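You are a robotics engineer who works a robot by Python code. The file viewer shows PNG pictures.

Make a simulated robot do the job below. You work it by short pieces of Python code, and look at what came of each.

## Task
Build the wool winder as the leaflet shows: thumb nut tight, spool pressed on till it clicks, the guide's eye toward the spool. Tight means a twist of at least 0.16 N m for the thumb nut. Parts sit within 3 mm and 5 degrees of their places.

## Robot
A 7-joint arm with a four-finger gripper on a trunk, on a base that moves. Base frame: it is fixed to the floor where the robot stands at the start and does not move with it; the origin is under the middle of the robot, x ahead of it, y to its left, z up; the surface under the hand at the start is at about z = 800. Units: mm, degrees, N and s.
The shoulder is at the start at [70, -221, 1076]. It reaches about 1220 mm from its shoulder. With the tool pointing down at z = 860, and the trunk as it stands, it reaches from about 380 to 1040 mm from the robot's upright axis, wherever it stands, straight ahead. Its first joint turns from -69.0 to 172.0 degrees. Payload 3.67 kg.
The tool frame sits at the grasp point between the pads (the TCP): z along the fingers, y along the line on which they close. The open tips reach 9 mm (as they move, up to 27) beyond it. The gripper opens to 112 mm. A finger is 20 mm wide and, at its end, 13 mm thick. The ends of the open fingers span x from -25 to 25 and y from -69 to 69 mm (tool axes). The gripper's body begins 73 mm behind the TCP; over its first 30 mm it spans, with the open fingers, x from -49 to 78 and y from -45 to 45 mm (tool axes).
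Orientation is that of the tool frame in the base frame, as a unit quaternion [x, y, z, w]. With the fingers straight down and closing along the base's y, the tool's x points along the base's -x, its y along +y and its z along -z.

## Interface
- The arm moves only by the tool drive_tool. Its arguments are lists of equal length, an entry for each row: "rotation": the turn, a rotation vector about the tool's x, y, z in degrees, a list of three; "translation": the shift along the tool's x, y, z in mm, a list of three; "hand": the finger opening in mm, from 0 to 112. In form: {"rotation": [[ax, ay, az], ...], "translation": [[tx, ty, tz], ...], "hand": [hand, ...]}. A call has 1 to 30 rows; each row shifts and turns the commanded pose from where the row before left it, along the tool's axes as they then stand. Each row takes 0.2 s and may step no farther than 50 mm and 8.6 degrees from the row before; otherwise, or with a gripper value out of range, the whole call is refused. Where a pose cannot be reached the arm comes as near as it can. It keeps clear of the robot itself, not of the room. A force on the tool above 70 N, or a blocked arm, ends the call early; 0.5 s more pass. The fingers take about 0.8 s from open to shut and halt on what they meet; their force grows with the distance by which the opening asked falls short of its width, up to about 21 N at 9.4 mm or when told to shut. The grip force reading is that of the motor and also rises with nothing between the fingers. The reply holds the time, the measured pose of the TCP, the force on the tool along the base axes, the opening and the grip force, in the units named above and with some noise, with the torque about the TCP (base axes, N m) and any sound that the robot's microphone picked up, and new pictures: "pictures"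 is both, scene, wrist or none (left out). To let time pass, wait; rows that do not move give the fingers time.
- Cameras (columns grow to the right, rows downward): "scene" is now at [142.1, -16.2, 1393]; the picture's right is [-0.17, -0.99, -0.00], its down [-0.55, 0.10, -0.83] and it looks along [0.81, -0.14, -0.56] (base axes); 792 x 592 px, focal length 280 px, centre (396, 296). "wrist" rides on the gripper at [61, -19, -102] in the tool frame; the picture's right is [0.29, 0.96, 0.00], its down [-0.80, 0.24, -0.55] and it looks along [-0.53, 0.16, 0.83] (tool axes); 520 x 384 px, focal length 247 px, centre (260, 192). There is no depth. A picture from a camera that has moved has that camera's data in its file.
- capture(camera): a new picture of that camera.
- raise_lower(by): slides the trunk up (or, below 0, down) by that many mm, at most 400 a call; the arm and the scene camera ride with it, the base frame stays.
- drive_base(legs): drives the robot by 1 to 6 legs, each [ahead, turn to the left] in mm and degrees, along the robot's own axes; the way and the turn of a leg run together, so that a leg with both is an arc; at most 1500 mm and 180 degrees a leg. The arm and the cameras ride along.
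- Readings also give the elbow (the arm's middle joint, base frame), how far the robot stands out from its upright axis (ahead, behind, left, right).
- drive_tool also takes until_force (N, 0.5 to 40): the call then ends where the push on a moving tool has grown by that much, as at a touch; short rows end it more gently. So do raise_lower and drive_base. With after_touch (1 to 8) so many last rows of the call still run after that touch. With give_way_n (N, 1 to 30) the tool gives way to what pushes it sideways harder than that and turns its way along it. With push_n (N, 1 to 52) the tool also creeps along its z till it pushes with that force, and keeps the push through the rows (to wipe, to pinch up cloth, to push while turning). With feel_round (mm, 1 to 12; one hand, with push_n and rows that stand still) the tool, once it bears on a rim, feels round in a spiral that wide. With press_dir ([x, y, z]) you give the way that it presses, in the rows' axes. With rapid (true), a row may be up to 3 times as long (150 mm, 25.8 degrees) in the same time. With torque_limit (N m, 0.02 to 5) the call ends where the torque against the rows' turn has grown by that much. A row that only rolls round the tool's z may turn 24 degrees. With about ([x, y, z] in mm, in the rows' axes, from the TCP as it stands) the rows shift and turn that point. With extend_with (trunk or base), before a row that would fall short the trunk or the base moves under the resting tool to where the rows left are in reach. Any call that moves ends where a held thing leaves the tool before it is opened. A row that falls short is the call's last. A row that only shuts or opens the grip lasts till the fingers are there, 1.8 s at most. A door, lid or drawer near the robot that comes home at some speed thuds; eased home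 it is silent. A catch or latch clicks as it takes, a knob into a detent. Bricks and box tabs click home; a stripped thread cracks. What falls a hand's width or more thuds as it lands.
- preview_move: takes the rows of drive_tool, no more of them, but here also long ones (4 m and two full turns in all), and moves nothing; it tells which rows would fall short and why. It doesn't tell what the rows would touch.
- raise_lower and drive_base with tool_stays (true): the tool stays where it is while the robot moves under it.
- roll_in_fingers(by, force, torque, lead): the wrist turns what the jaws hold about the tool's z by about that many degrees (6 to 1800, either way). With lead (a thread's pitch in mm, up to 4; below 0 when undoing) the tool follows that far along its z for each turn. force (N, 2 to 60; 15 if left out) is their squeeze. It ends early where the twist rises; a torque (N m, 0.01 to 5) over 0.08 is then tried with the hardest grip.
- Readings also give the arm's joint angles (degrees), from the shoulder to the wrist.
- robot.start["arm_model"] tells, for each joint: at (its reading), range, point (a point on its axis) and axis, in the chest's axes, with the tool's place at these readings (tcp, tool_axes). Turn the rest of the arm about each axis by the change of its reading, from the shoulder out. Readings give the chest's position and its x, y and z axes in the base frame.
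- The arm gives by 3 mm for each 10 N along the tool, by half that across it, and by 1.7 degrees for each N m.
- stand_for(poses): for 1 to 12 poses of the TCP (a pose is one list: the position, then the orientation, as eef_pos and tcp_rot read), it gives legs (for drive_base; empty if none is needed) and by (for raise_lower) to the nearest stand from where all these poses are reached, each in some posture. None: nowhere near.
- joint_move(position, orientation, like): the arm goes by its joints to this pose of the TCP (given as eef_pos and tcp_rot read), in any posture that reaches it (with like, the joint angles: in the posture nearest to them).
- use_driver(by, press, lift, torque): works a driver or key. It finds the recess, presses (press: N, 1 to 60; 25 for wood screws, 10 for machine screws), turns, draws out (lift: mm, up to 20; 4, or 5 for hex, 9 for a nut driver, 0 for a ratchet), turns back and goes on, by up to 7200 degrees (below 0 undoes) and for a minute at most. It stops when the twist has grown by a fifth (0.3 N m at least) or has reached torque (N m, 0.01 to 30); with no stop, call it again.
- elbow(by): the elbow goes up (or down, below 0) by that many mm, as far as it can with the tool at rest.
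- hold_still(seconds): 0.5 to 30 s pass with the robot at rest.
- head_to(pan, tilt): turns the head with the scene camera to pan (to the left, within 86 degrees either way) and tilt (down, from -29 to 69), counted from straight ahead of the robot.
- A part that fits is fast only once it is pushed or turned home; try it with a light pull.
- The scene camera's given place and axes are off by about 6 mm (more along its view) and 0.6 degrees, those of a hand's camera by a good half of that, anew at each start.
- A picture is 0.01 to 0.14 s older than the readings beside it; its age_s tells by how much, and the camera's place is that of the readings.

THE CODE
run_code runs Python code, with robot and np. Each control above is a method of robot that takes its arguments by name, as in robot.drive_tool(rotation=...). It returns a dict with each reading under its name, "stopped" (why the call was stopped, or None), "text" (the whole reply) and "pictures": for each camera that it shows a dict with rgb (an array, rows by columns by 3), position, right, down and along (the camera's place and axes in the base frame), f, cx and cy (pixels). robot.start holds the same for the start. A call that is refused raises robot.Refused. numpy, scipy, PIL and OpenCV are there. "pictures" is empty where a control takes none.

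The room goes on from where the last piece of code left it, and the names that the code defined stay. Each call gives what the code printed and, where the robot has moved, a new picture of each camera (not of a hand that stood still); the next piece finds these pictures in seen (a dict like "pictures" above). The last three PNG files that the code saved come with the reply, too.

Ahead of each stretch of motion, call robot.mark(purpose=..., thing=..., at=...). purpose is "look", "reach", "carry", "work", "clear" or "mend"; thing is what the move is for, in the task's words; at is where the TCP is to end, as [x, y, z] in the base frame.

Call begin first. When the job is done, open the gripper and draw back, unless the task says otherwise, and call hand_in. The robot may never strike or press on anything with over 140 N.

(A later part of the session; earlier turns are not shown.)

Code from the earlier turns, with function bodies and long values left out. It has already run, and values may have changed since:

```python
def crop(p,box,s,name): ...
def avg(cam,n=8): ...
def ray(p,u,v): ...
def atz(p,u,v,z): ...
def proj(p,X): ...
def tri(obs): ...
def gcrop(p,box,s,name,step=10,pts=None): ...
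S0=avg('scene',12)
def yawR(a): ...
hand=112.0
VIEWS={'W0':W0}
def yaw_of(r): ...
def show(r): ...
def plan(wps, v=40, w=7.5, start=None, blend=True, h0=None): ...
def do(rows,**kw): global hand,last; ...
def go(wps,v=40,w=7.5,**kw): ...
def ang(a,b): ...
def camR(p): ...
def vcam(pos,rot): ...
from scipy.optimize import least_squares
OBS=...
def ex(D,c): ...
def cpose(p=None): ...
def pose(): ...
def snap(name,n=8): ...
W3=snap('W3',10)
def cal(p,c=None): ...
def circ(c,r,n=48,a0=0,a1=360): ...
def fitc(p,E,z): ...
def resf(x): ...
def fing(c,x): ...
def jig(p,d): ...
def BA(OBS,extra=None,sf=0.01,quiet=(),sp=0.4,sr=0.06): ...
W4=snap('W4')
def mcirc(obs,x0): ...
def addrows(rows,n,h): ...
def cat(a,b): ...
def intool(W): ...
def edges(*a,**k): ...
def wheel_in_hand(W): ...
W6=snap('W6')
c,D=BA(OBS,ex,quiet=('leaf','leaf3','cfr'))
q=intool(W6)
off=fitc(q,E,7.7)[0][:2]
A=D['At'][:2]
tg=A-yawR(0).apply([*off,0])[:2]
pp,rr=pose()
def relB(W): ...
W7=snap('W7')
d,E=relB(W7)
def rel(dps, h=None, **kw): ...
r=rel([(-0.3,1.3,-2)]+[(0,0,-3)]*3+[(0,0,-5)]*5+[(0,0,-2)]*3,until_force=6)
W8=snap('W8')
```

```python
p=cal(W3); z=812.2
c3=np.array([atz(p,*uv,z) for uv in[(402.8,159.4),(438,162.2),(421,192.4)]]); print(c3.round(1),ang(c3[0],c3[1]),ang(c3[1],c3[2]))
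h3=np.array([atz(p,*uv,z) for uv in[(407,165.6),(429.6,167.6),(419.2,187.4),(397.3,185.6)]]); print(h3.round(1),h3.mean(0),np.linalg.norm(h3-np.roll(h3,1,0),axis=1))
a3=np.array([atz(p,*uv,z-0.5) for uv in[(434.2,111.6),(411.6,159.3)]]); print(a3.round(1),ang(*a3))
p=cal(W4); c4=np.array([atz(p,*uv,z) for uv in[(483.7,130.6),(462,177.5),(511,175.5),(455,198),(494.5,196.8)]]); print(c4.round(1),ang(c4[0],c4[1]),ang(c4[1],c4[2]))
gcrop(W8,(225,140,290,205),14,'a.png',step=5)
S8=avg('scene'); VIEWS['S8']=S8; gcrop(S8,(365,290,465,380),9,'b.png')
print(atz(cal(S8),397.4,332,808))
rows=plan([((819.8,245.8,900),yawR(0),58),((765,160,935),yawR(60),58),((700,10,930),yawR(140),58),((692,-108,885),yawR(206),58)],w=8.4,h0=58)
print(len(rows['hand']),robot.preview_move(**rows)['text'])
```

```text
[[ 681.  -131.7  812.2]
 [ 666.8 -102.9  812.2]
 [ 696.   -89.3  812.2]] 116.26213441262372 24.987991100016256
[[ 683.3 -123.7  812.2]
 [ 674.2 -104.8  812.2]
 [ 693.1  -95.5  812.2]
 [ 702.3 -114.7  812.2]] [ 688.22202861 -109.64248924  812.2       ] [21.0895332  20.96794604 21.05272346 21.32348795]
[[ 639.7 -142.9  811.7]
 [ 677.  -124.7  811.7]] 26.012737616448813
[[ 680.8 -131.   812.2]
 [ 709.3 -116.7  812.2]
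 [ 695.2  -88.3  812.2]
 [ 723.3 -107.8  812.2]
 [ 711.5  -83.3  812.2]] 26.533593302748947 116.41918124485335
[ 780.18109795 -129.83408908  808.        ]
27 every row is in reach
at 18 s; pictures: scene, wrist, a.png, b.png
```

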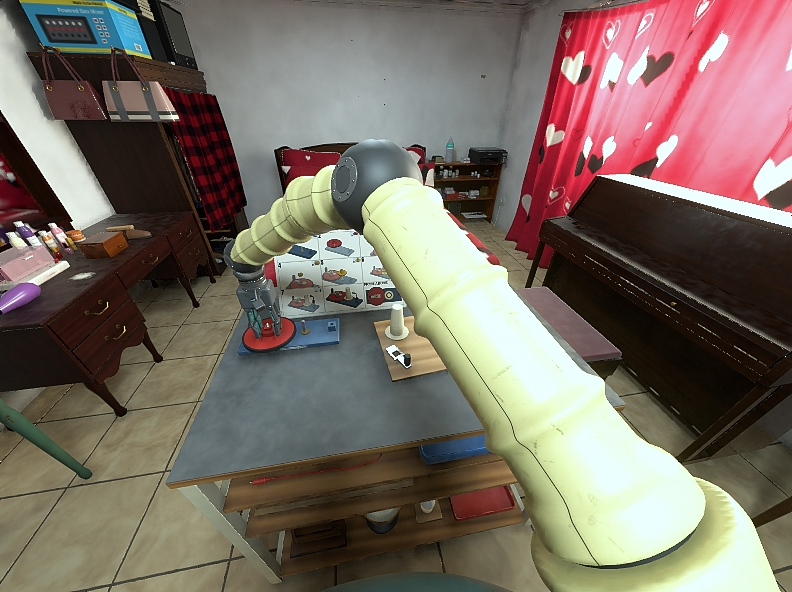

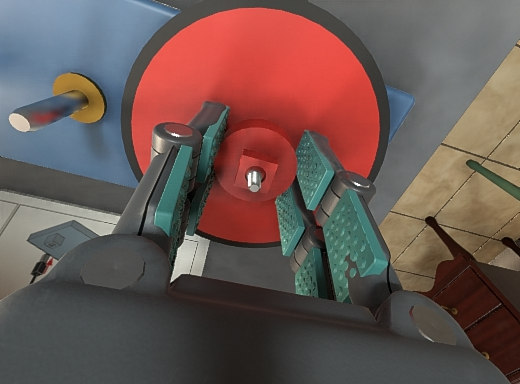

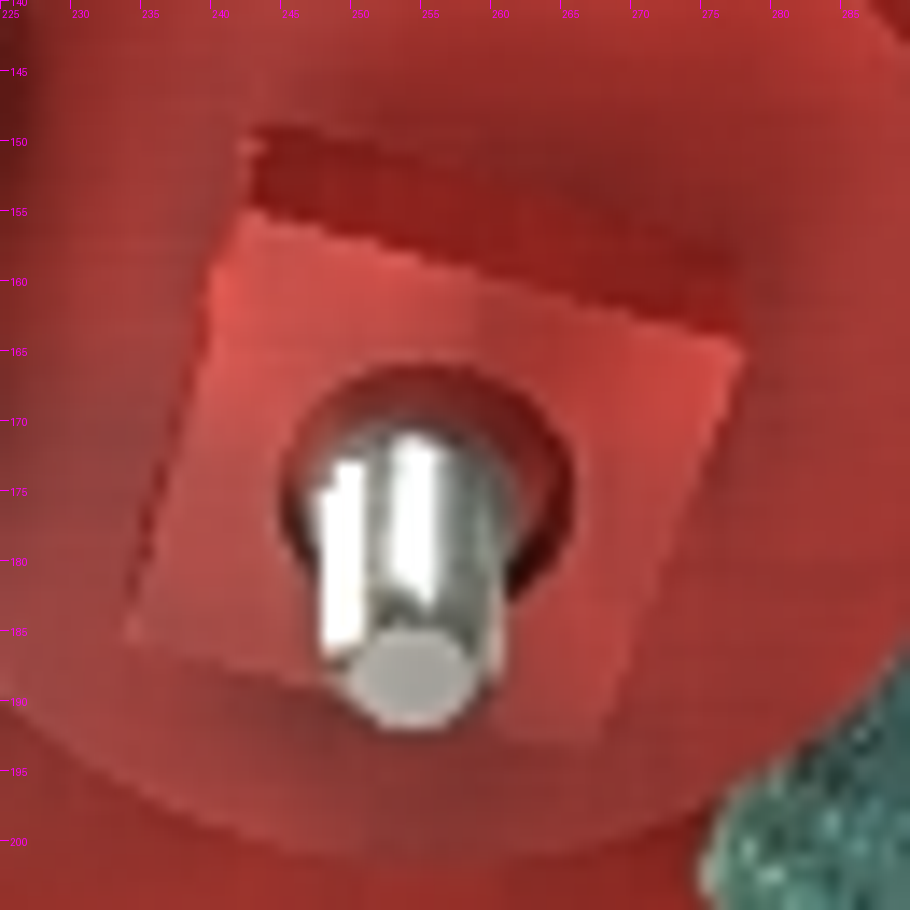

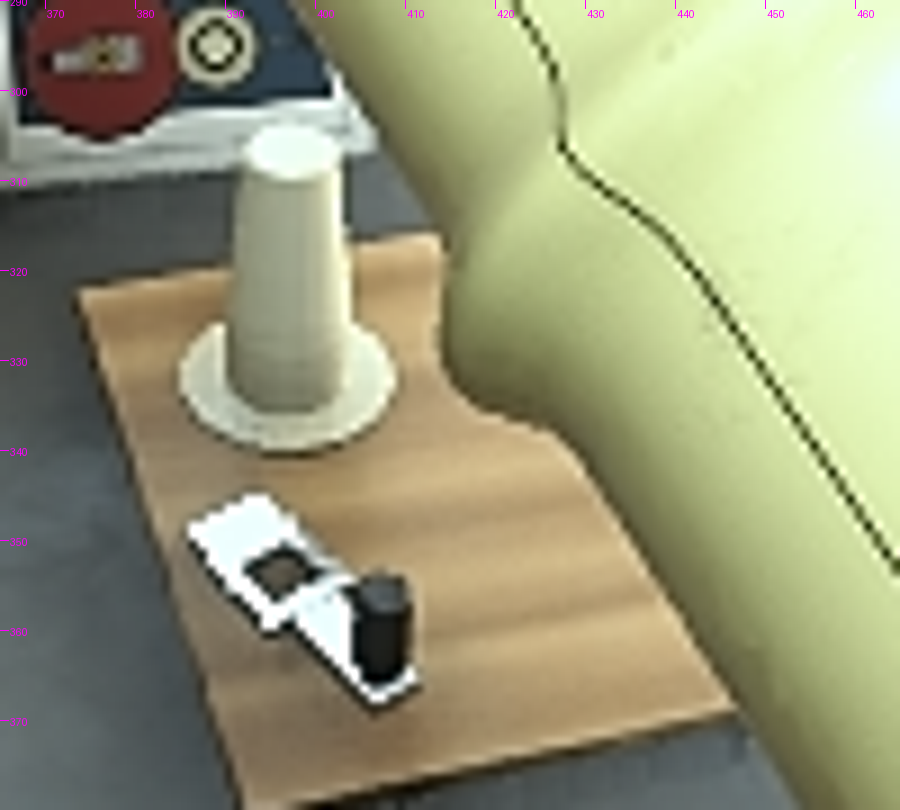

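```python
p=cal(W8); sq=np.array([atz(p,*uv,849.7) for uv in[(242.3,154.8),(278.5,164.3),(267.5,193.3),(234,185.5)]]); print(sq.mean(0),[round(ang(sq[i],sq[(i+1)%4]),1) for i in range(4)], atz(p,254.5,188.4,860.5))
robot.mark(purpose='clear',thing='red wheel',at=[819.8,245.8,900])
do(dict(rotation=[[0,0,0]],translation=[[0,0,0]],hand=[58]))
robot.mark(purpose='reach',thing='crank',at=[688.2,-109.7,832.5])
rows=plan([((819.8,245.8,895),yawR(3),58),((765,160,935),yawR(60),58),((700,10,930),yawR(140),56),((690,-108,880),yawR(206),52)],w=8.4)
r=do(rows); print(r['text']); W9=snap('W9')
gcrop(W9,(190,80,330,240),6,'a.png')
```

```text
[818.87057576 246.02114325 849.7       ] [np.float64(90.8), np.float64(0.3), np.float64(-88.7), np.float64(-179.1)] [820.0282924  245.96643634 860.5       ]
t 18.1 pos [821.9, 246.0, 857.4] ypr [ 0.34 -0.11 -0.11] F [-0.3, -0.6, 0.0] T [0.01, -0.01, -0.04] w 57.8 ff 0.0 stop None
t 23.9 pos [689.1, -107.7, 881.3] ypr [-153.98   -0.2     0.16] F [0.9, -0.4, -1.0] T [0.02, -0.01, 0.01] w 51.6 ff 0.0 stop None
time: 23.9
eef_pos: [689.1, -107.7, 881.3]
tcp_rot: [0.974, 0.225, 0.002, -0.001]
contact_force: [0.9, -0.4, -1.0]
wrist_torque: [0.02, -0.01, 0.01]
grip_width: 51.6
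finger_force: 0.0
joint angles: [119.3, 35.4, 55.8, 110.7, -72.3, -67.5, -141.2]
elbow: [467.7, -498.6, 1273.1]
joints allow a turn about the tool's z of: [360.0, -30.0]
trunk travel left (down, up): [-524.0, 316.0]
robot x, y, heading: [-2.2, 0.3, -0.1]
stands out: [760.0, 280.0, 300.0, 591.0]
chest position: [0.9, -0.5, 1076.6]
chest axes: [[1.0, 0.0001, -0.0002], [-0.0001, 1.0, 0.0005], [0.0002, -0.0005, 1.0]]
head pan, tilt: [-9.9, 34.2]
W9 cam-derived pose [ 690.9 -107.3  879.3] [-154.05   -0.12    0.2 ]
at 24 s; pictures: scene, wrist, a.png
```

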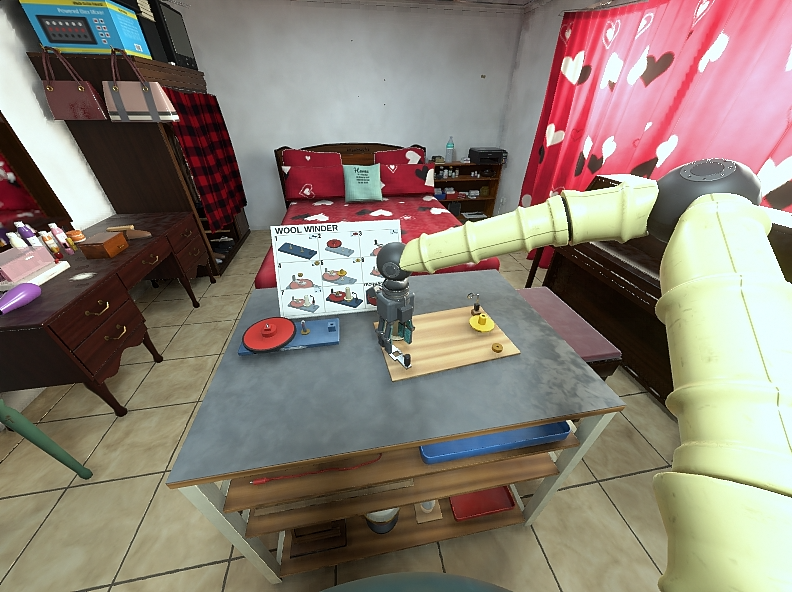

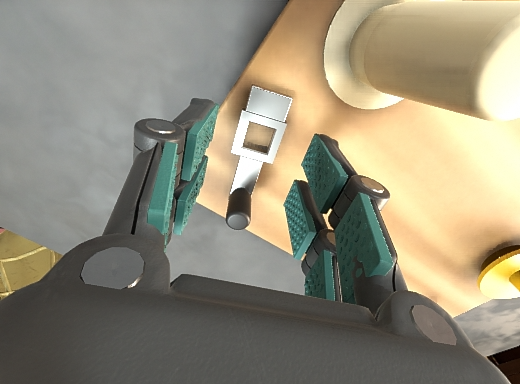

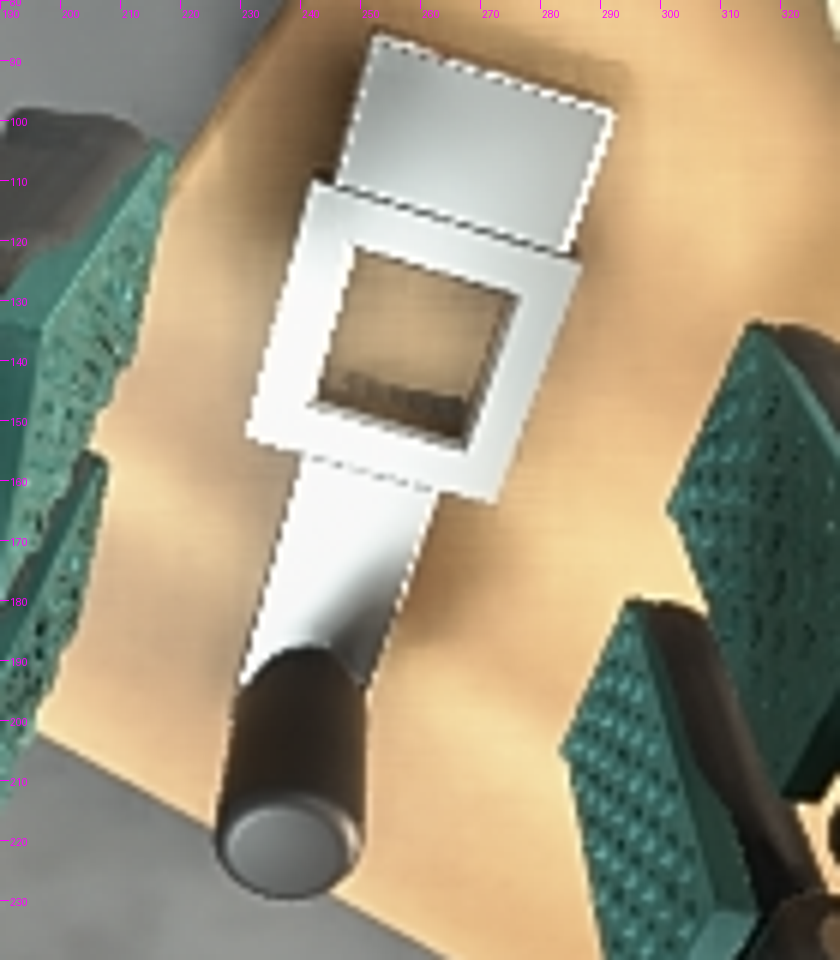

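```python
OBS['ck1']+=[('W9',272.7,163.7)]; OBS['ck2']+=[('W9',231,152.3)]; OBS['knob']+=[('W9',238,221.6)]
OBS['ck3']=[('W4',462,177.5),('W9',287,123.3)]; OBS['ck4']=[('W4',511,175.5),('W3',421,192.4),('W9',242.3,109.6)]
OBS['At']+=[('W8',254.5,188.4)]
d,E=relB(W8); uv=proj(cal(W8),D['Bt']+np.r_[d,0]); OBS['Bt']+=[('W8',*uv)]
d,E=relB(W7); uv=proj(cal(W7),D['Bt']+np.r_[d,0]); OBS['Bt']+=[('W7',*uv)]
c,D=BA(OBS,ex,quiet=('leaf','leaf3','cfr'),sp=0.5); CAL=c
p=cal(W9); z=np.mean([D['ck%d'%i][2] for i in (1,2,3,4)])
q=np.array([atz(p,*uv,z) for uv in[(272.7,163.7),(231,152.3),(242.3,109.6),(287,123.3)]]); print(q.mean(0),[round(ang(q[i],q[(i+1)%4]),1) for i in range(4)],np.linalg.norm(q-np.roll(q,1,0),axis=1))
E=edges(p,[780,-130,808],35,n=50,a0=40,a1=210,rng=5); print(fitc(p,E,808))
gcrop(W9,(310,0,520,140),5,'a.png',pts=E)
```

```text
pin B seen (array([818.69, 145.09,   3.85]), np.float64(0.04), 36) diff [-0.40925014 -0.97771064]
pin B seen (array([818.92, 145.27,   3.81]), np.float64(0.04), 36) diff [-0.17925014 -0.79771064]
cal [-0.68  3.17  1.25  0.19  0.17  0.05 -0.   -4.08  0.95  4.34 -0.43  0.12 -0.16] 
sd [0.48 0.23 0.87 0.11 0.09 0.06 0.01 3.83 4.79 2.03 0.34 0.26 0.15] rms 0.55
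S0 [ 0.02  0.02 -0.02 -0.    0.   -0.  ]
W0 [-0.05  0.75  0.1   0.07  0.01  0.02]
W1 [-0.2  -0.38 -0.2   0.    0.03 -0.03]
W2 [ 0.08 -0.26  0.05 -0.02 -0.02 -0.01]
W3 [ 0.25  0.    0.13  0.01 -0.01  0.01]
W4 [ 0.52 -0.15 -0.25 -0.01 -0.01 -0.05]
W6 [-0.33 -0.55  0.26 -0.03 -0.01 -0.01]
W7 [ 0.05  0.15 -0.07  0.01 -0.    0.  ]
W8 [ 0.23  0.25 -0.08 -0.01 -0.    0.04]
W9 [-0.81  0.27  0.06  0.01  0.02 -0.01]
Aw [819.4 246.1 818.4] [0.7 0.5 1.2] [[-0.1, 0.5], [0.1, -0.2], [-0.0, 0.1], [0.2, -0.1]]
Bw [819.2 145.8 818.4] [0.5 0.4 1.2] [[0.2, 0.0], [0.0, -0.0], [-0.2, -0.0], [-0.1, 0.1]]
Bt [819.2 145.8 858.1] [0.5 0.4 1. ] [[0.1, -0.1], [-0.1, -0.2], [0.1, -0.1], [-0.1, 0.0], [-0.0, -0.1], [-0.0, 0.2], [0.0, 0.0]]
At [819.5 246.1 861.4] [0.7 0.4 1.3] [[0.2, 0.3], [-0.1, 0.5], [0.1, -0.2]]
sock [817.5  65.6 837.6] [1.4 0.5 2.3] [[-0.0, 0.0], [0.0, -0.0], [-0.0, 0.0]]
leaf2 [917.3  90.7 809.2] [0.9 0.5 1.3] [[0.0, -0.6], [0.2, -0.4], [-0.1, 0.3], [-0.1, 0.2]]
knob [ 644.1 -132.   846.8] [0.5 0.4 0.9] [[0.0, 0.0], [-0.2, -0.0], [-0.1, -0.2], [-0.2, 0.2]]
tray [604.9 -85.1 803.7] [0.6 0.5 1. ] [[0.0, 0.1], [0.0, -0.1]]
ck1 [ 681.9 -131.6  811.7] [0.5 0.4 0.9] [[-0.4, -0.1], [-0.1, 0.1], [0.1, -0.1], [0.0, -0.4]]
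ck2 [ 667.5 -102.7  811.7] [0.5 0.4 0.9] [[0.1, -0.0], [0.1, -0.0], [0.2, -0.0]]
chole [ 688.3 -110.4  812.4] [0.6 0.9 1.3] [[0.0, 0.0], [0.0, 0.0]]
whole [ 748.4 -249.5  837.2] [1.  0.5 2. ] [[0.1, 0.0], [-0.0, 0.1], [0.0, -0.1]]
yhole [ 764.  -395.6  850.6] [2.6 2.8 4. ] [[0.0, -0.0], [0.0, 0.0]]
ck3 [ 710.4 -117.3  811.7] [0.5 0.4 0.9] [[-0.1, 0.1], [-0.1, 0.1]]
ck4 [696.5 -88.7 811.4] [0.5 0.5 0.9] [[-0.2, 0.2], [0.4, -0.1], [-0.0, 0.1]]
[ 689.88458903 -110.39372171  811.63051387] [np.float64(115.9), np.float64(25.6), np.float64(-64.2), np.float64(-153.4)] [32.33289477 32.47845668 32.39916744 31.91769171]
(array([ 782.4 , -128.78,   36.13]), np.float64(0.07), 35)
at 24 s; pictures: a.png
```

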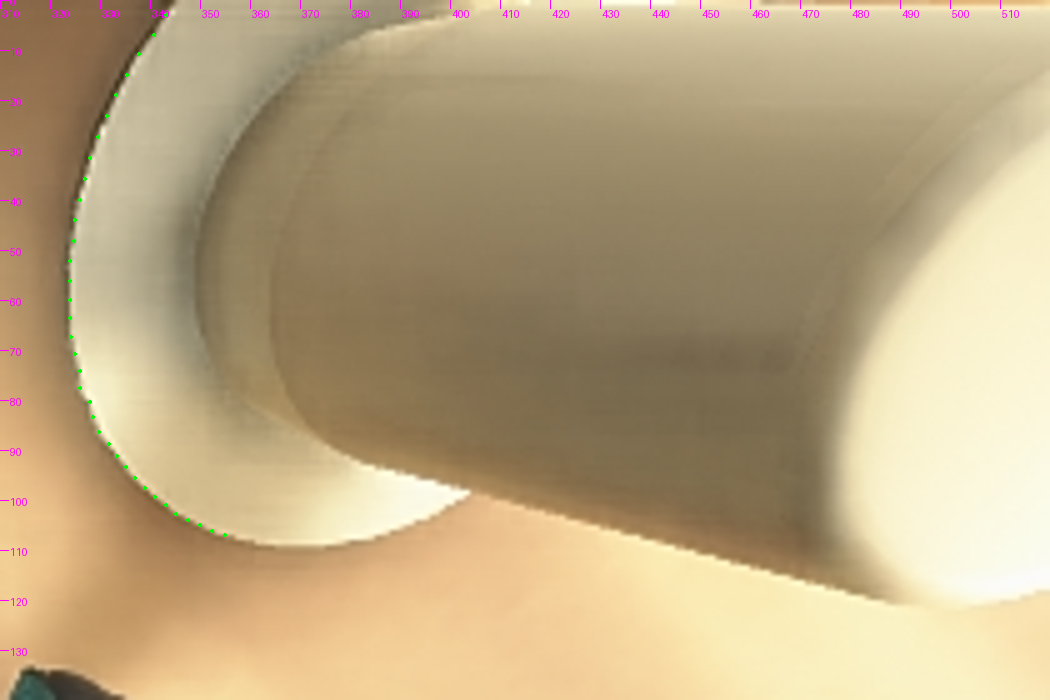

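```python
r=go([((689.5,-110.2,850),yawR(206),48),((689.5,-110.2,833),yawR(206),46)],v=14)
W10=snap('W10')
gcrop(W10,(200,90,320,220),8,'a.png')
```

```text
t 25.4 pos [688.1, -110.6, 835.4] ypr [-154.23   -0.14   -0.09] F [0.2, 0.8, 4.1] T [-0.05, 0.03, 0.02] w 46.1 ff 0.0 stop None
W10 cam-derived pose [ 687.9 -110.2  833.2] [-154.3     0.05    0.11]
at 25 s; pictures: scene, wrist, a.png
```

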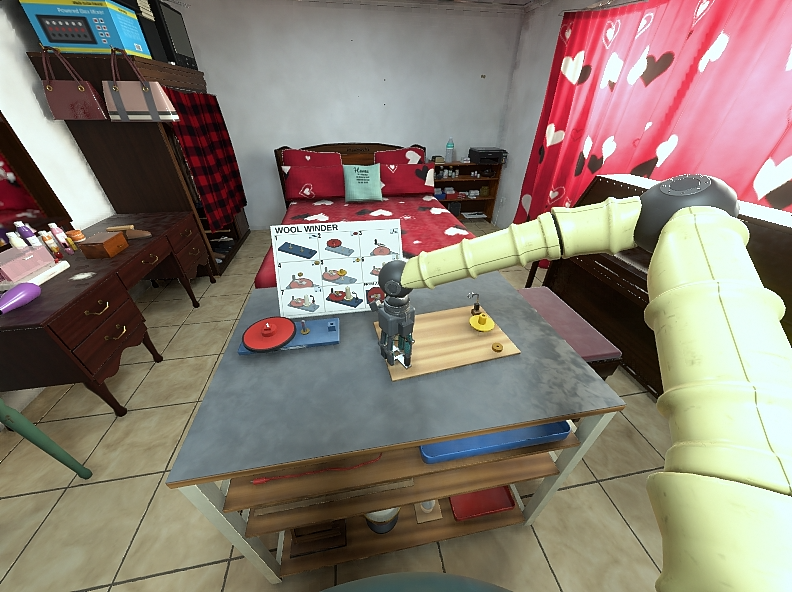

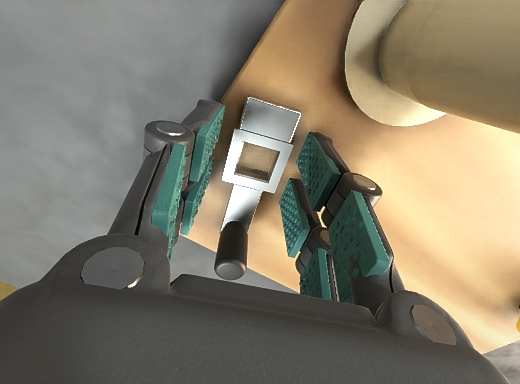

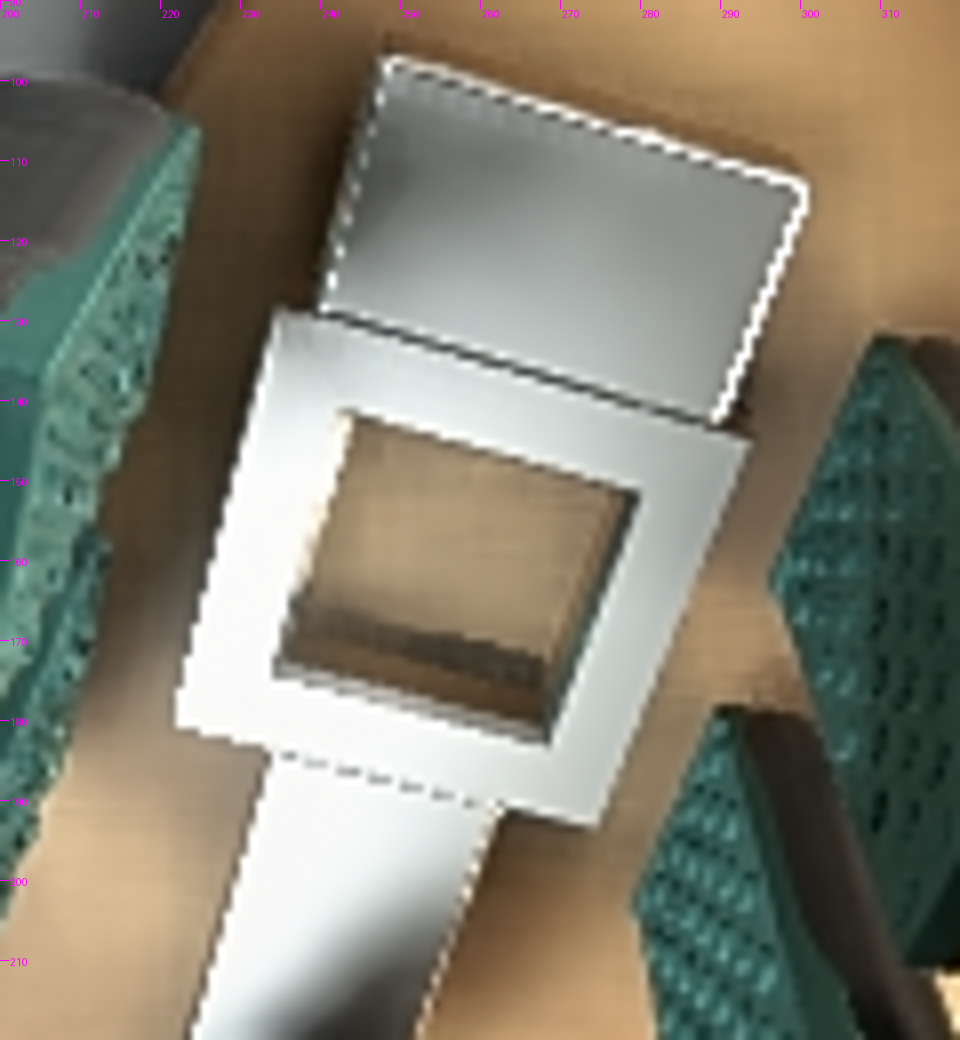

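```python
r=do(dict(rotation=[[0,0,0]]*2,translation=[[0.8,0,-2.2],[0,0,0]],hand=[42,15]))
W11=snap('W11')
gcrop(W11,(200,90,320,220),8,'a.png')
```

```text
t 26.1 pos [687.7, -109.1, 836.0] ypr [-154.23   -0.14   -0.09] F [-0.5, -0.5, -0.7] T [-0.01, -0.06, -0.01] w 31.9 ff 20.7 stop None
W11 cam-derived pose [ 689.1 -109.6  835. ] [-154.35   -0.06   -0.07]
at 26 s; pictures: scene, wrist, a.png
```

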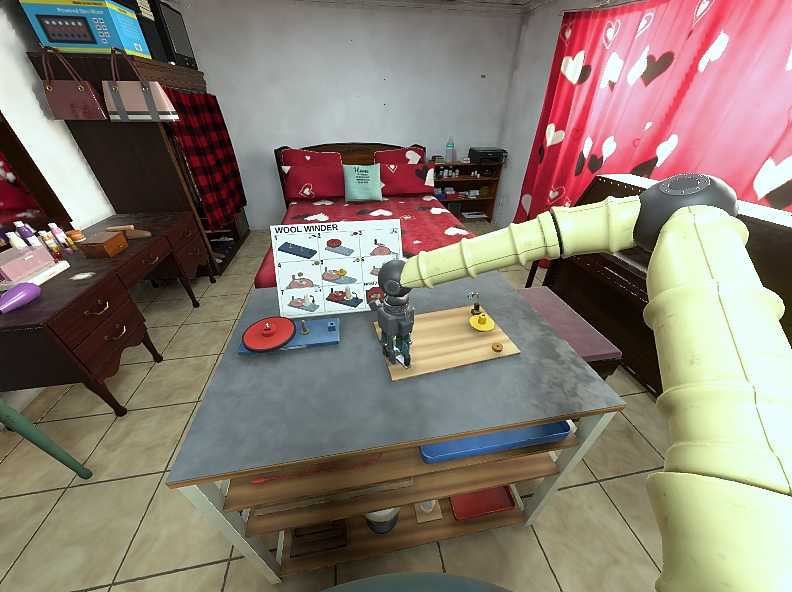

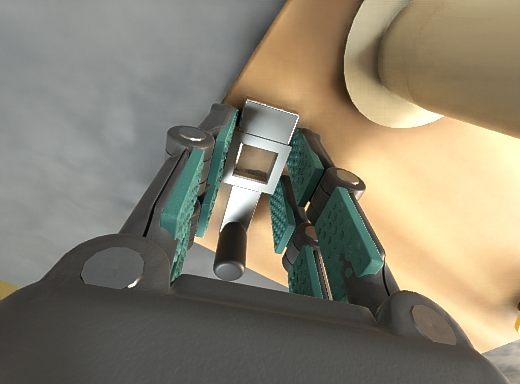

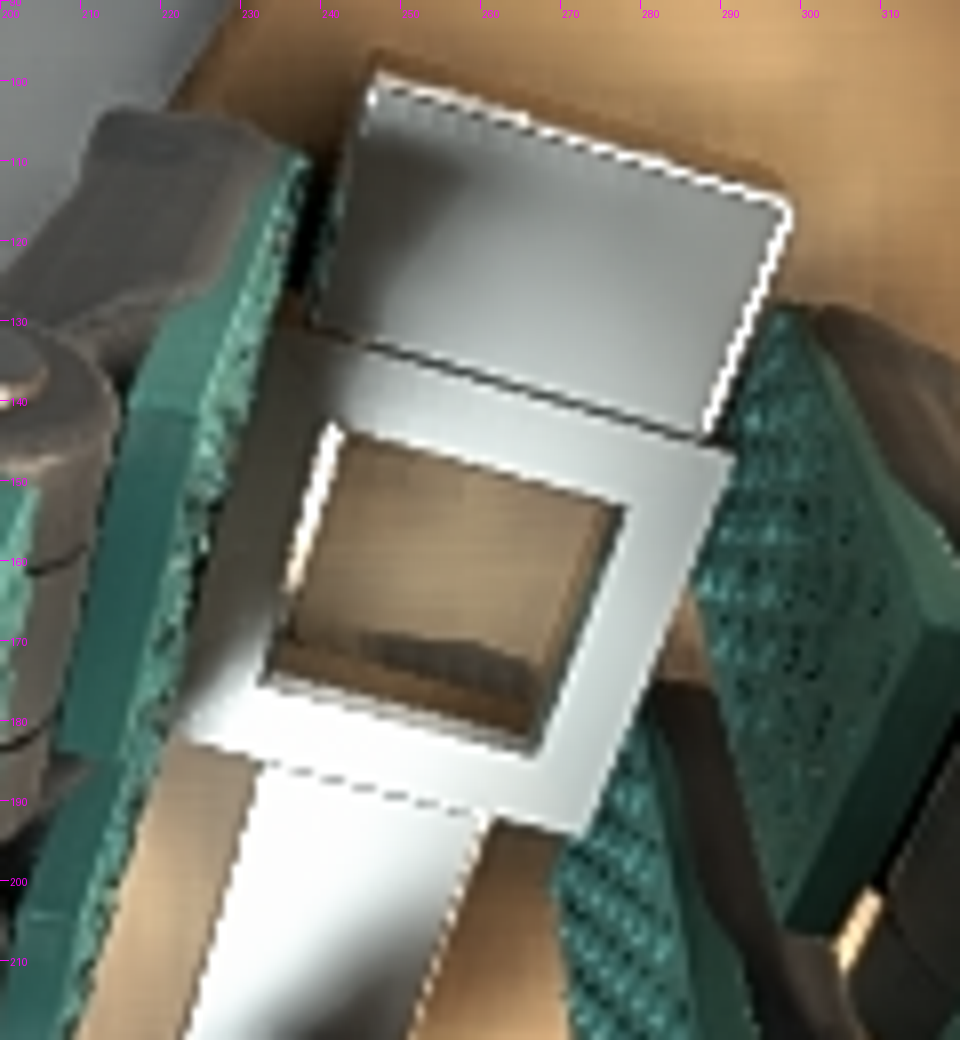

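```python
q=intool(W11); cc=np.array([atz(q,*uv,23.3) for uv in[(234.2,130.3),(292,146.5),(272.7,194.3),(221.5,182)]]); print(cc.mean(0),[round(ang(cc[i],cc[(i+1)%4]),1) for i in range(4)],np.linalg.norm(cc-np.roll(cc,1,0),axis=1))
off=cc.mean(0)[:2]; A=D['At'][:2]; tg=A-yawR(90.7).apply([*off,0])[:2]
robot.mark(purpose='carry',thing='crank',at=[*map(float,tg),873])
rows=plan([((689,-109.5,855),yawR(205.7),15),((695,-80,905),yawR(195),15),((750,100,930),yawR(135),15),((tg[0]-5,tg[1]-10,920),yawR(94),15),((*tg,902),yawR(90.7),15)],v=34,w=8.4)
print(len(rows['hand']),robot.preview_move(**rows)['text'])
r=do(rows); print(r['text']); W12=snap('W12')
gcrop(W12,(200,90,320,220),8,'a.png')
```

```text
[-1.4595846  0.4251327 23.3      ] [np.float64(89.6), np.float64(-179.8), np.float64(-90.7), np.float64(-0.3)] [32.5208615  31.82256705 32.38252646 31.52090044]
16 every row is in reach
t 29.9 pos [818.8, 245.1, 902.1] ypr [90.89 -0.08  0.08] F [0.2, -0.3, -1.5] T [-0.04, -0.01, -0.05] w 31.9 ff 21.3 stop None
time: 29.9
eef_pos: [818.8, 245.1, 902.1]
tcp_rot: [0.713, -0.702, 0.0, -0.001]
contact_force: [0.2, -0.3, -1.5]
wrist_torque: [-0.04, -0.01, -0.05]
grip_width: 31.9
finger_force: 21.3
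joint angles: [116.3, -8.8, 51.0, 65.0, -44.9, -67.9, -35.7]
elbow: [537.9, -114.6, 1279.2]
joints allow a turn about the tool's z of: [120.0, -140.0]
trunk travel left (down, up): [-524.0, 316.0]
robot x, y, heading: [-2.2, 0.3, -0.1]
stands out: [882.0, 280.0, 309.0, 300.0]
chest position: [0.1, -0.7, 1075.3]
chest axes: [[1.0, 0.0001, -0.0001], [-0.0001, 1.0, 0.0001], [0.0001, -0.0001, 1.0]]
head pan, tilt: [-9.9, 34.2]
W12 cam-derived pose [818.4 244.1 900.8] [90.87 -0.05  0.03]
at 30 s; pictures: scene, wrist, a.png
```

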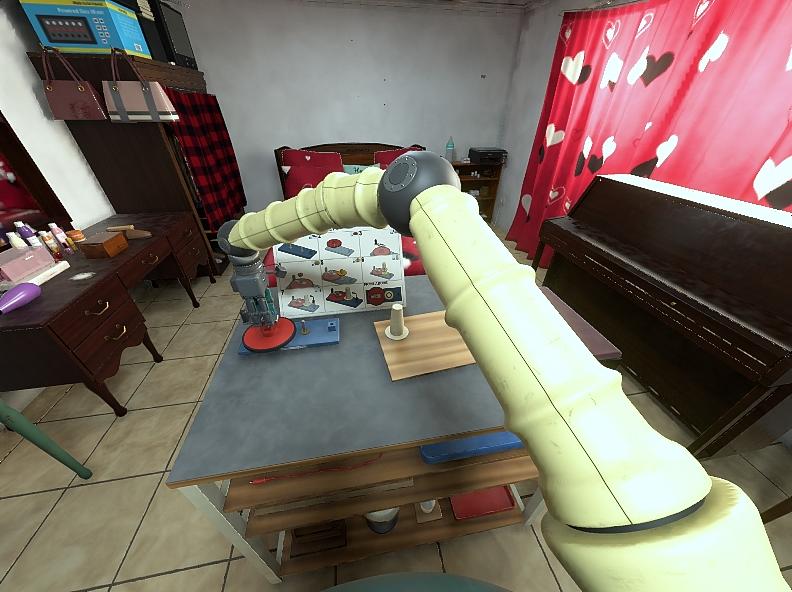

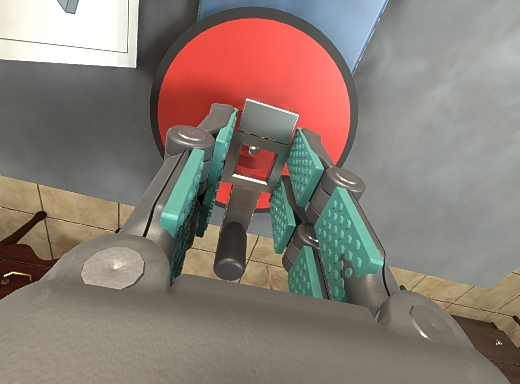

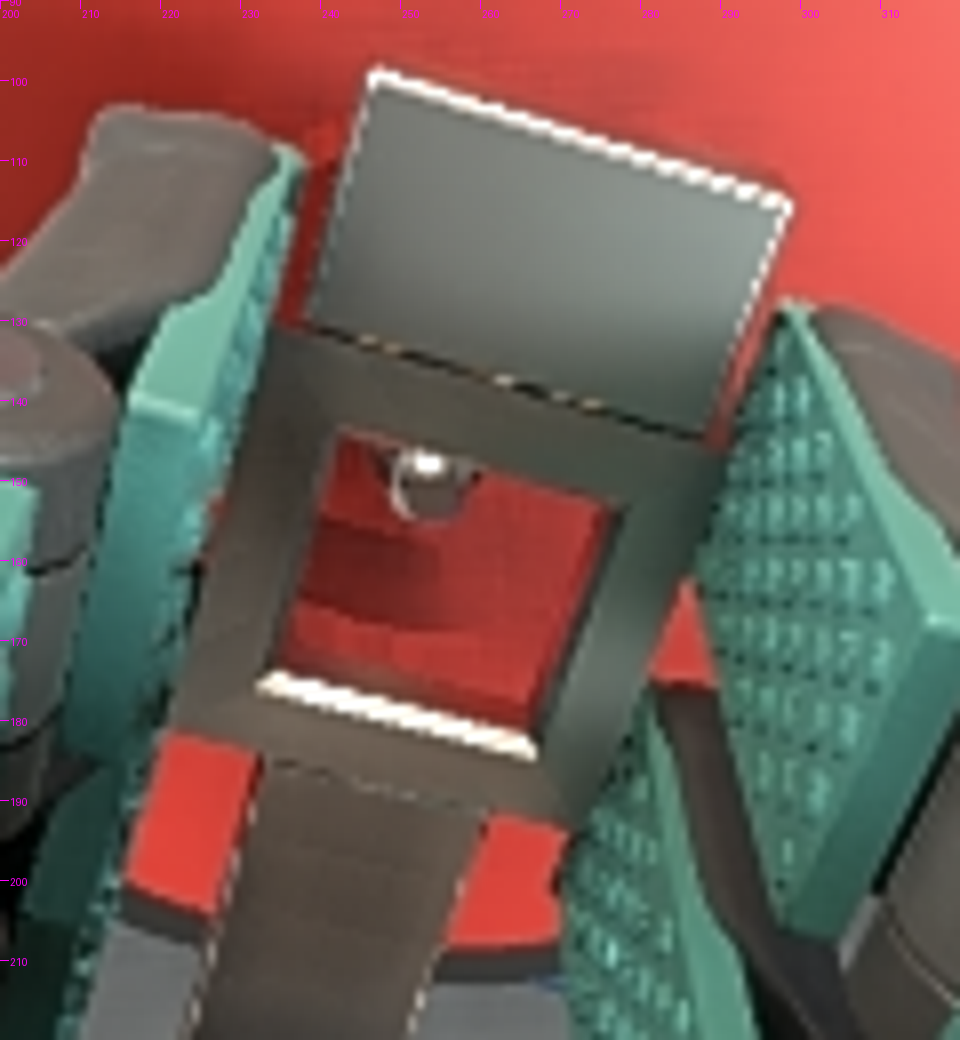

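```python
def disc_in_tool(W,z0,rad=69.7,arcs=((-75,65),(148,160),(178,190)),rng=3,c0=(0,0)):
    q=intool(W); E=np.concatenate([edges(q,[*c0,z0],rad,n=max(6,int((b-a)/3)),a0=a,a1=b,rng=rng) for a,b in arcs])
    s=least_squares(lambda x:np.linalg.norm(np.array([atz(q,u,v,x[2]) for u,v in E])[:,:2]-x[:2],axis=1)-rad,[*c0,z0],loss='cauchy',f_scale=0.15)
    print('disc in tool',s.x.round(2),np.median(np.abs(s.fun)).round(2),len(E)); return s.x,E
disc_in_tool(W8,29.7,arcs=((-70,60),(150,185)),c0=(1,0.4))
x,E=disc_in_tool(W12,73,c0=(-2,-1))
print('pin',atz(intool(W12),253.5,151.3,x[2]-33.3),'pin in W8',atz(intool(W8),254.5,188.4,30.5-33.3),'hole',off)
pp,rr=pose(); print(rr.inv().apply(D['At']-pp))
gcrop(W12,(140,0,380,230),4,'a.png',pts=E)
```

```text
disc in tool [ 0.2   0.36 30.58] 0.04 54
disc in tool [-2.58 -0.55 75.55] 0.05 55
pin [-2.01513053 -0.71190327 42.24866767] pin in W8 [-0.40992725  0.18186262 -2.8       ] hole [-1.4595846  0.4251327]
[-1.945058   -1.1035462  39.40175217]
at 30 s; pictures: a.png
```

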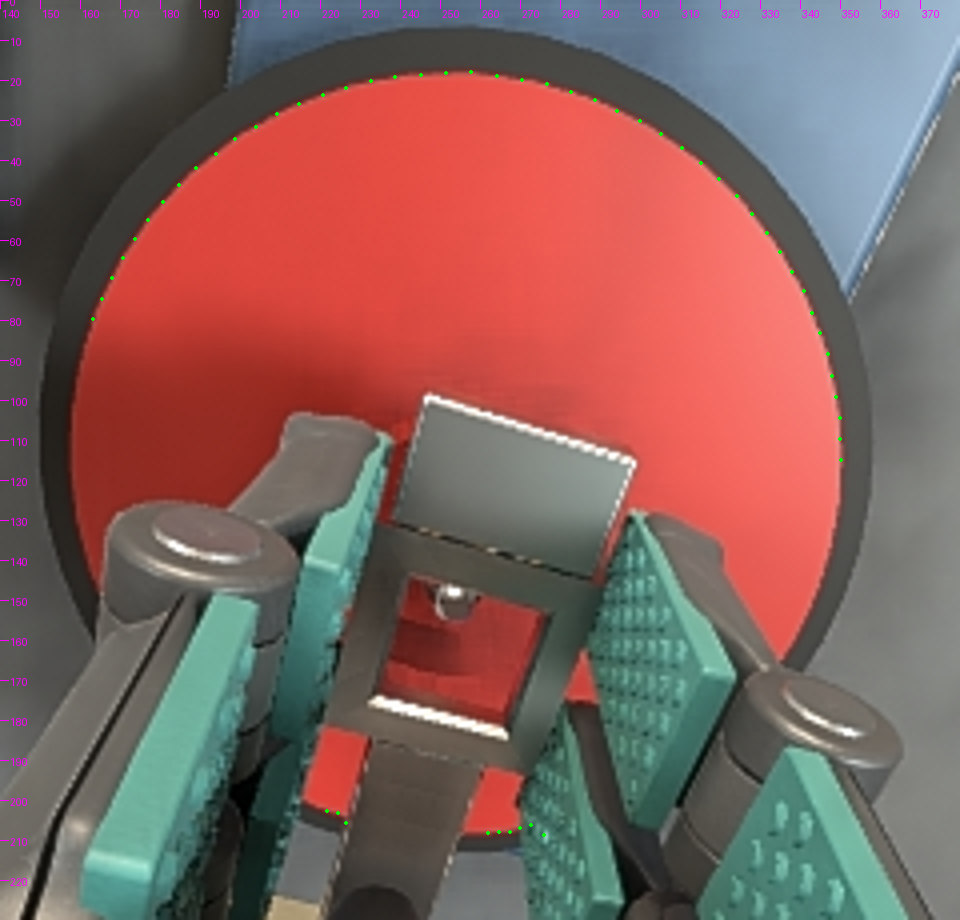

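```python
def trel(ts,h=None,rots=None,**kw):
    h=hand if h is None else h
    return do(dict(rotation=rots or [[0,0,0]]*len(ts),translation=[[float(x) for x in t] for t in ts],hand=h if isinstance(h,list) else [h]*len(ts)),**kw)
r=trel([(-0.3,-0.6,5),(-0.2,-0.5,5),(0,0,5)]+[(0,0,2.5)]*6,until_force=6)
W13=snap('W13'); x,E=disc_in_tool(W13,W13['pos'][2]-827.5,rad=69.1,c0=(-1.5,0.4),arcs=((-75,65),))
gcrop(W13,(200,90,320,220),8,'a.png')
```

```text
t 32.1 pos [819.5, 242.9, 880.8] ypr [90.89  0.    0.16] F [0.3, -0.6, 2.0] T [0.01, 0.01, -0.01] w 31.9 ff 20.9 stop stopped in row 9: the force on the tool changed by as much as was asked; the commanded pose now lies on the row's line, as far along as the tool got
W13 cam-derived pose [818.1 244.3 878.4] [90.85 -0.01  0.12]
disc in tool [-2.79 -0.19 51.91] 0.05 30
at 32 s; pictures: scene, wrist, a.png
```

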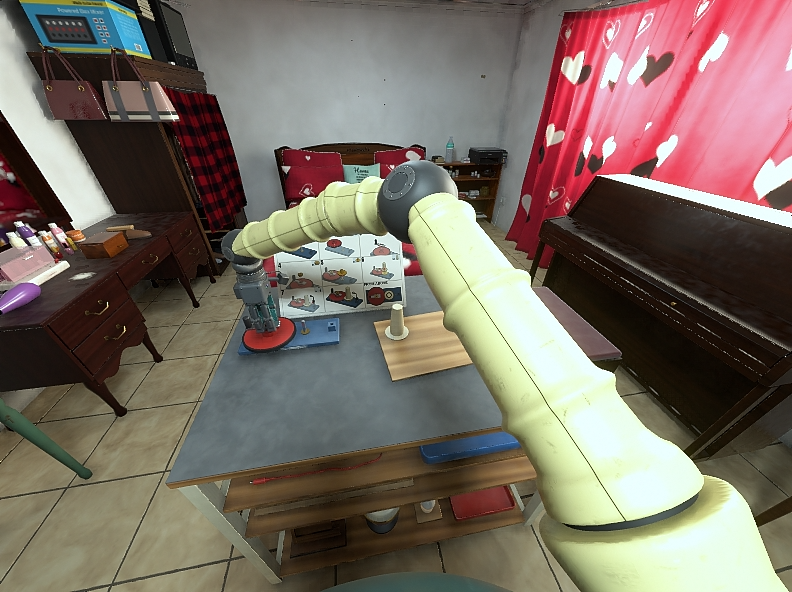

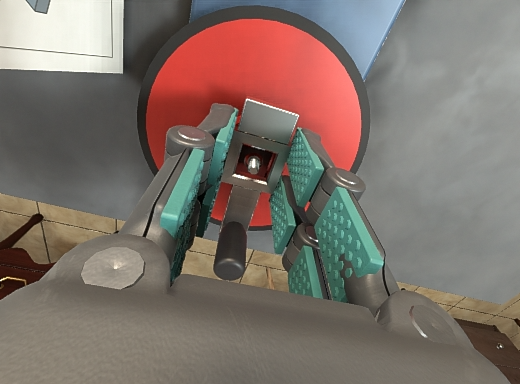

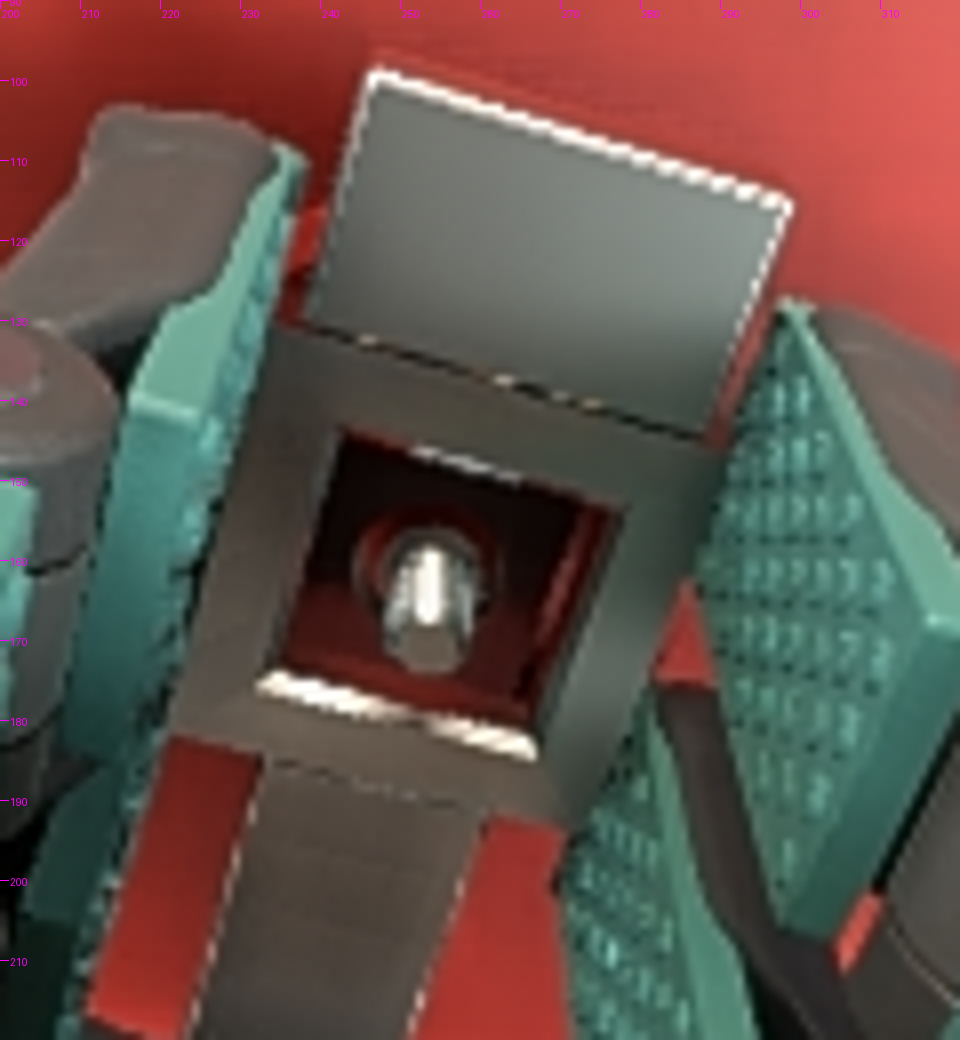

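```python
q=intool(W13); print(atz(q,253.4,161.6,30),atz(q,254,170.5,18.6))
robot.mark(purpose='work',thing='crank',at=[819,245,871])
r=trel([(-0.9,-0.7,0)]+[(0,0,2)]*6,until_force=6)
W14=snap('W14'); x,E=disc_in_tool(W14,W14['pos'][2]-827,rad=69.1,c0=(-1.5,0.4),arcs=((-75,65),))
gcrop(W14,(200,90,320,220),8,'a.png')
```

```text
[-2.97829369 -0.26229468 30.        ] [-2.56412138  0.18363914 18.6       ]
t 34.3 pos [818.8, 245.4, 871.1] ypr [90.89  0.   -0.  ] F [0.6, 0.2, 0.7] T [-0.03, 0.05, 0.01] w 31.9 ff 20.5 stop stopped in row 7: the force on the tool changed by as much as was asked; the commanded pose now lies on the row's line, as far along as the tool got
W14 cam-derived pose [818.7 245.5 871.6] [90.84  0.05  0.01]
disc in tool [-0.92  0.51 43.8 ] 0.05 46
at 34 s; pictures: scene, wrist, a.png
```

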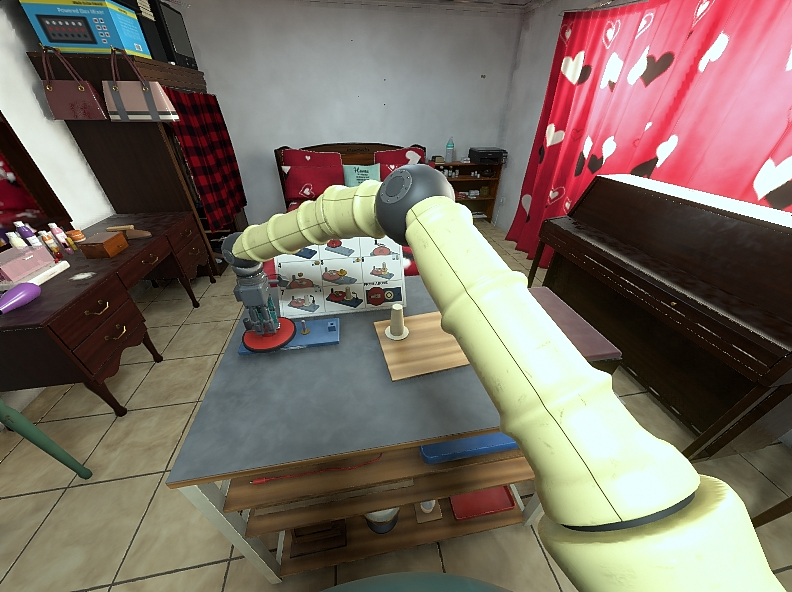

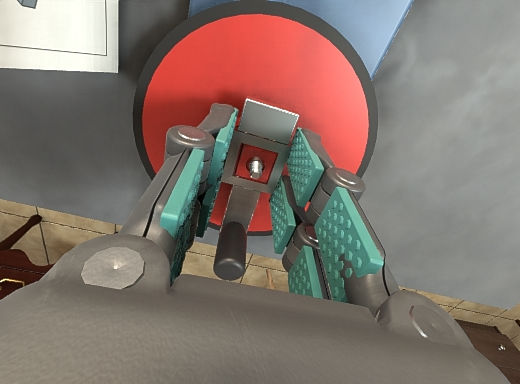

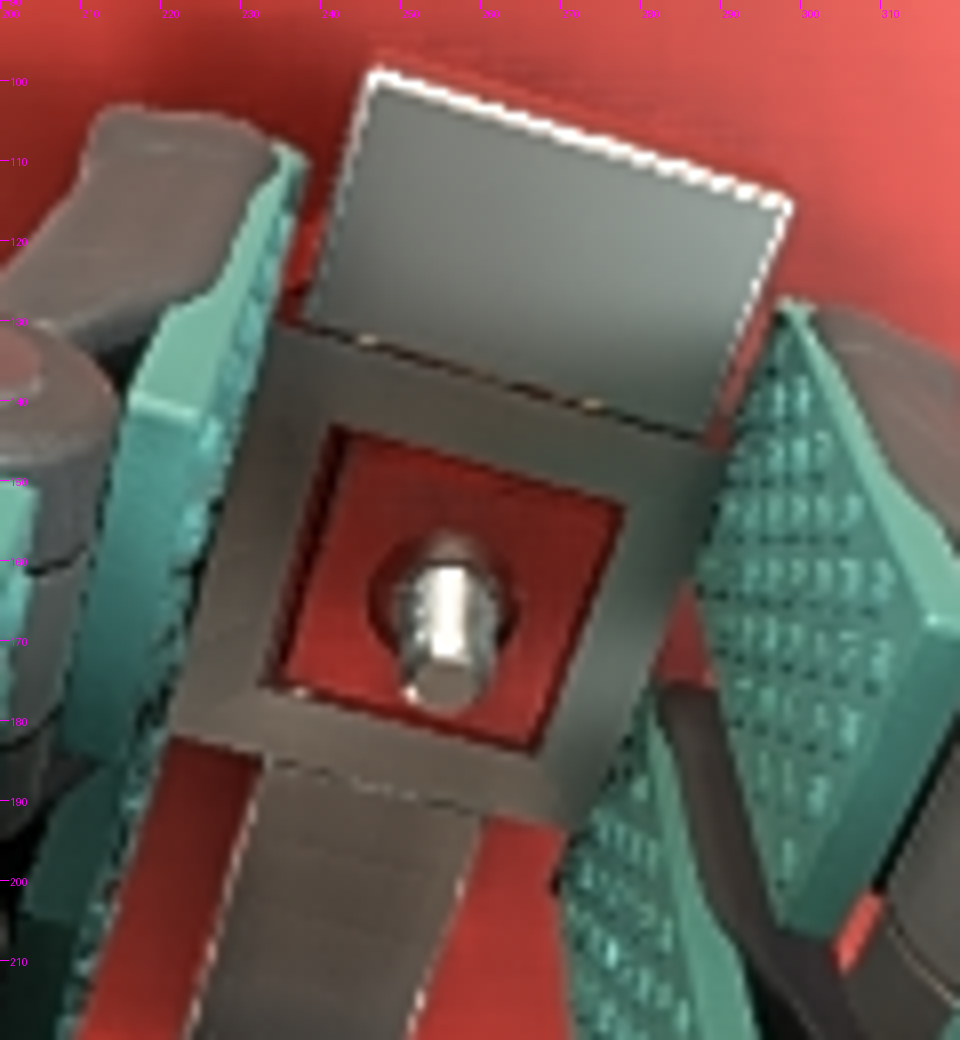

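```python
N=atz(cal(S0),497.6,346.6,815); print(N)
robot.mark(purpose='clear',thing='crank',at=[819,245,905])
trel([(0,0,0)],h=46)
robot.mark(purpose='reach',thing='thumb nut',at=[float(N[0]),float(N[1]),835])
rows=plan([((818.7,244,900),yawR(90.8),46),((790,200,935),yawR(90),50),((690,0,955),yawR(90),50),((665,-150,950),yawR(90),50),((N[0],N[1]+30,895),yawR(90),50),((N[0],N[1]-3,872),yawR(90),50)],v=44)
print(len(rows['hand']),robot.preview_move(**rows)['text'])
r=do(rows); print(r['text']); W15=snap('W15')
gcrop(W15,(210,90,310,190),10,'a.png')
S15=avg('scene'); gcrop(S15,(225,290,355,370),8,'b.png')
```

```text
[ 664.26179322 -400.94911662  815.        ]
t 34.9 pos [819.4, 245.7, 871.3] ypr [90.89  0.    0.16] F [0.5, 0.3, -0.4] T [0.01, 0.0, -0.01] w 45.7 ff 0.1 stop None
18 every row is in reach
t 39.0 pos [665.1, -404.9, 877.0] ypr [90.   -0.08  0.08] F [-0.6, 0.0, 0.4] T [-0.03, -0.03, -0.03] w 50.4 ff 0.0 stop None
time: 39.0
eef_pos: [665.1, -404.9, 877.0]
tcp_rot: [0.707, -0.707, 0.0, -0.001]
contact_force: [-0.6, 0.0, 0.4]
wrist_torque: [-0.03, -0.03, -0.03]
grip_width: 50.4
finger_force: 0.0
joint angles: [142.7, 52.2, 22.0, 111.6, -67.7, -61.0, -54.8]
elbow: [294.6, -623.6, 1316.6]
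joints allow a turn about the tool's z of: [320.0, -120.0]
trunk travel left (down, up): [-524.0, 316.0]
robot x, y, heading: [-2.2, 0.3, -0.1]
stands out: [732.0, 280.0, 300.0, 723.0]
chest position: [0.8, -0.5, 1076.4]
chest axes: [[1.0, 0.0, -0.0002], [0.0, 1.0, 0.0005], [0.0002, -0.0005, 1.0]]
head pan, tilt: [-9.9, 34.2]
W15 cam-derived pose [ 665.6 -405.2  875.4] [90.02 -0.09  0.04]
at 39 s; pictures: scene, wrist, a.png, b.png
```

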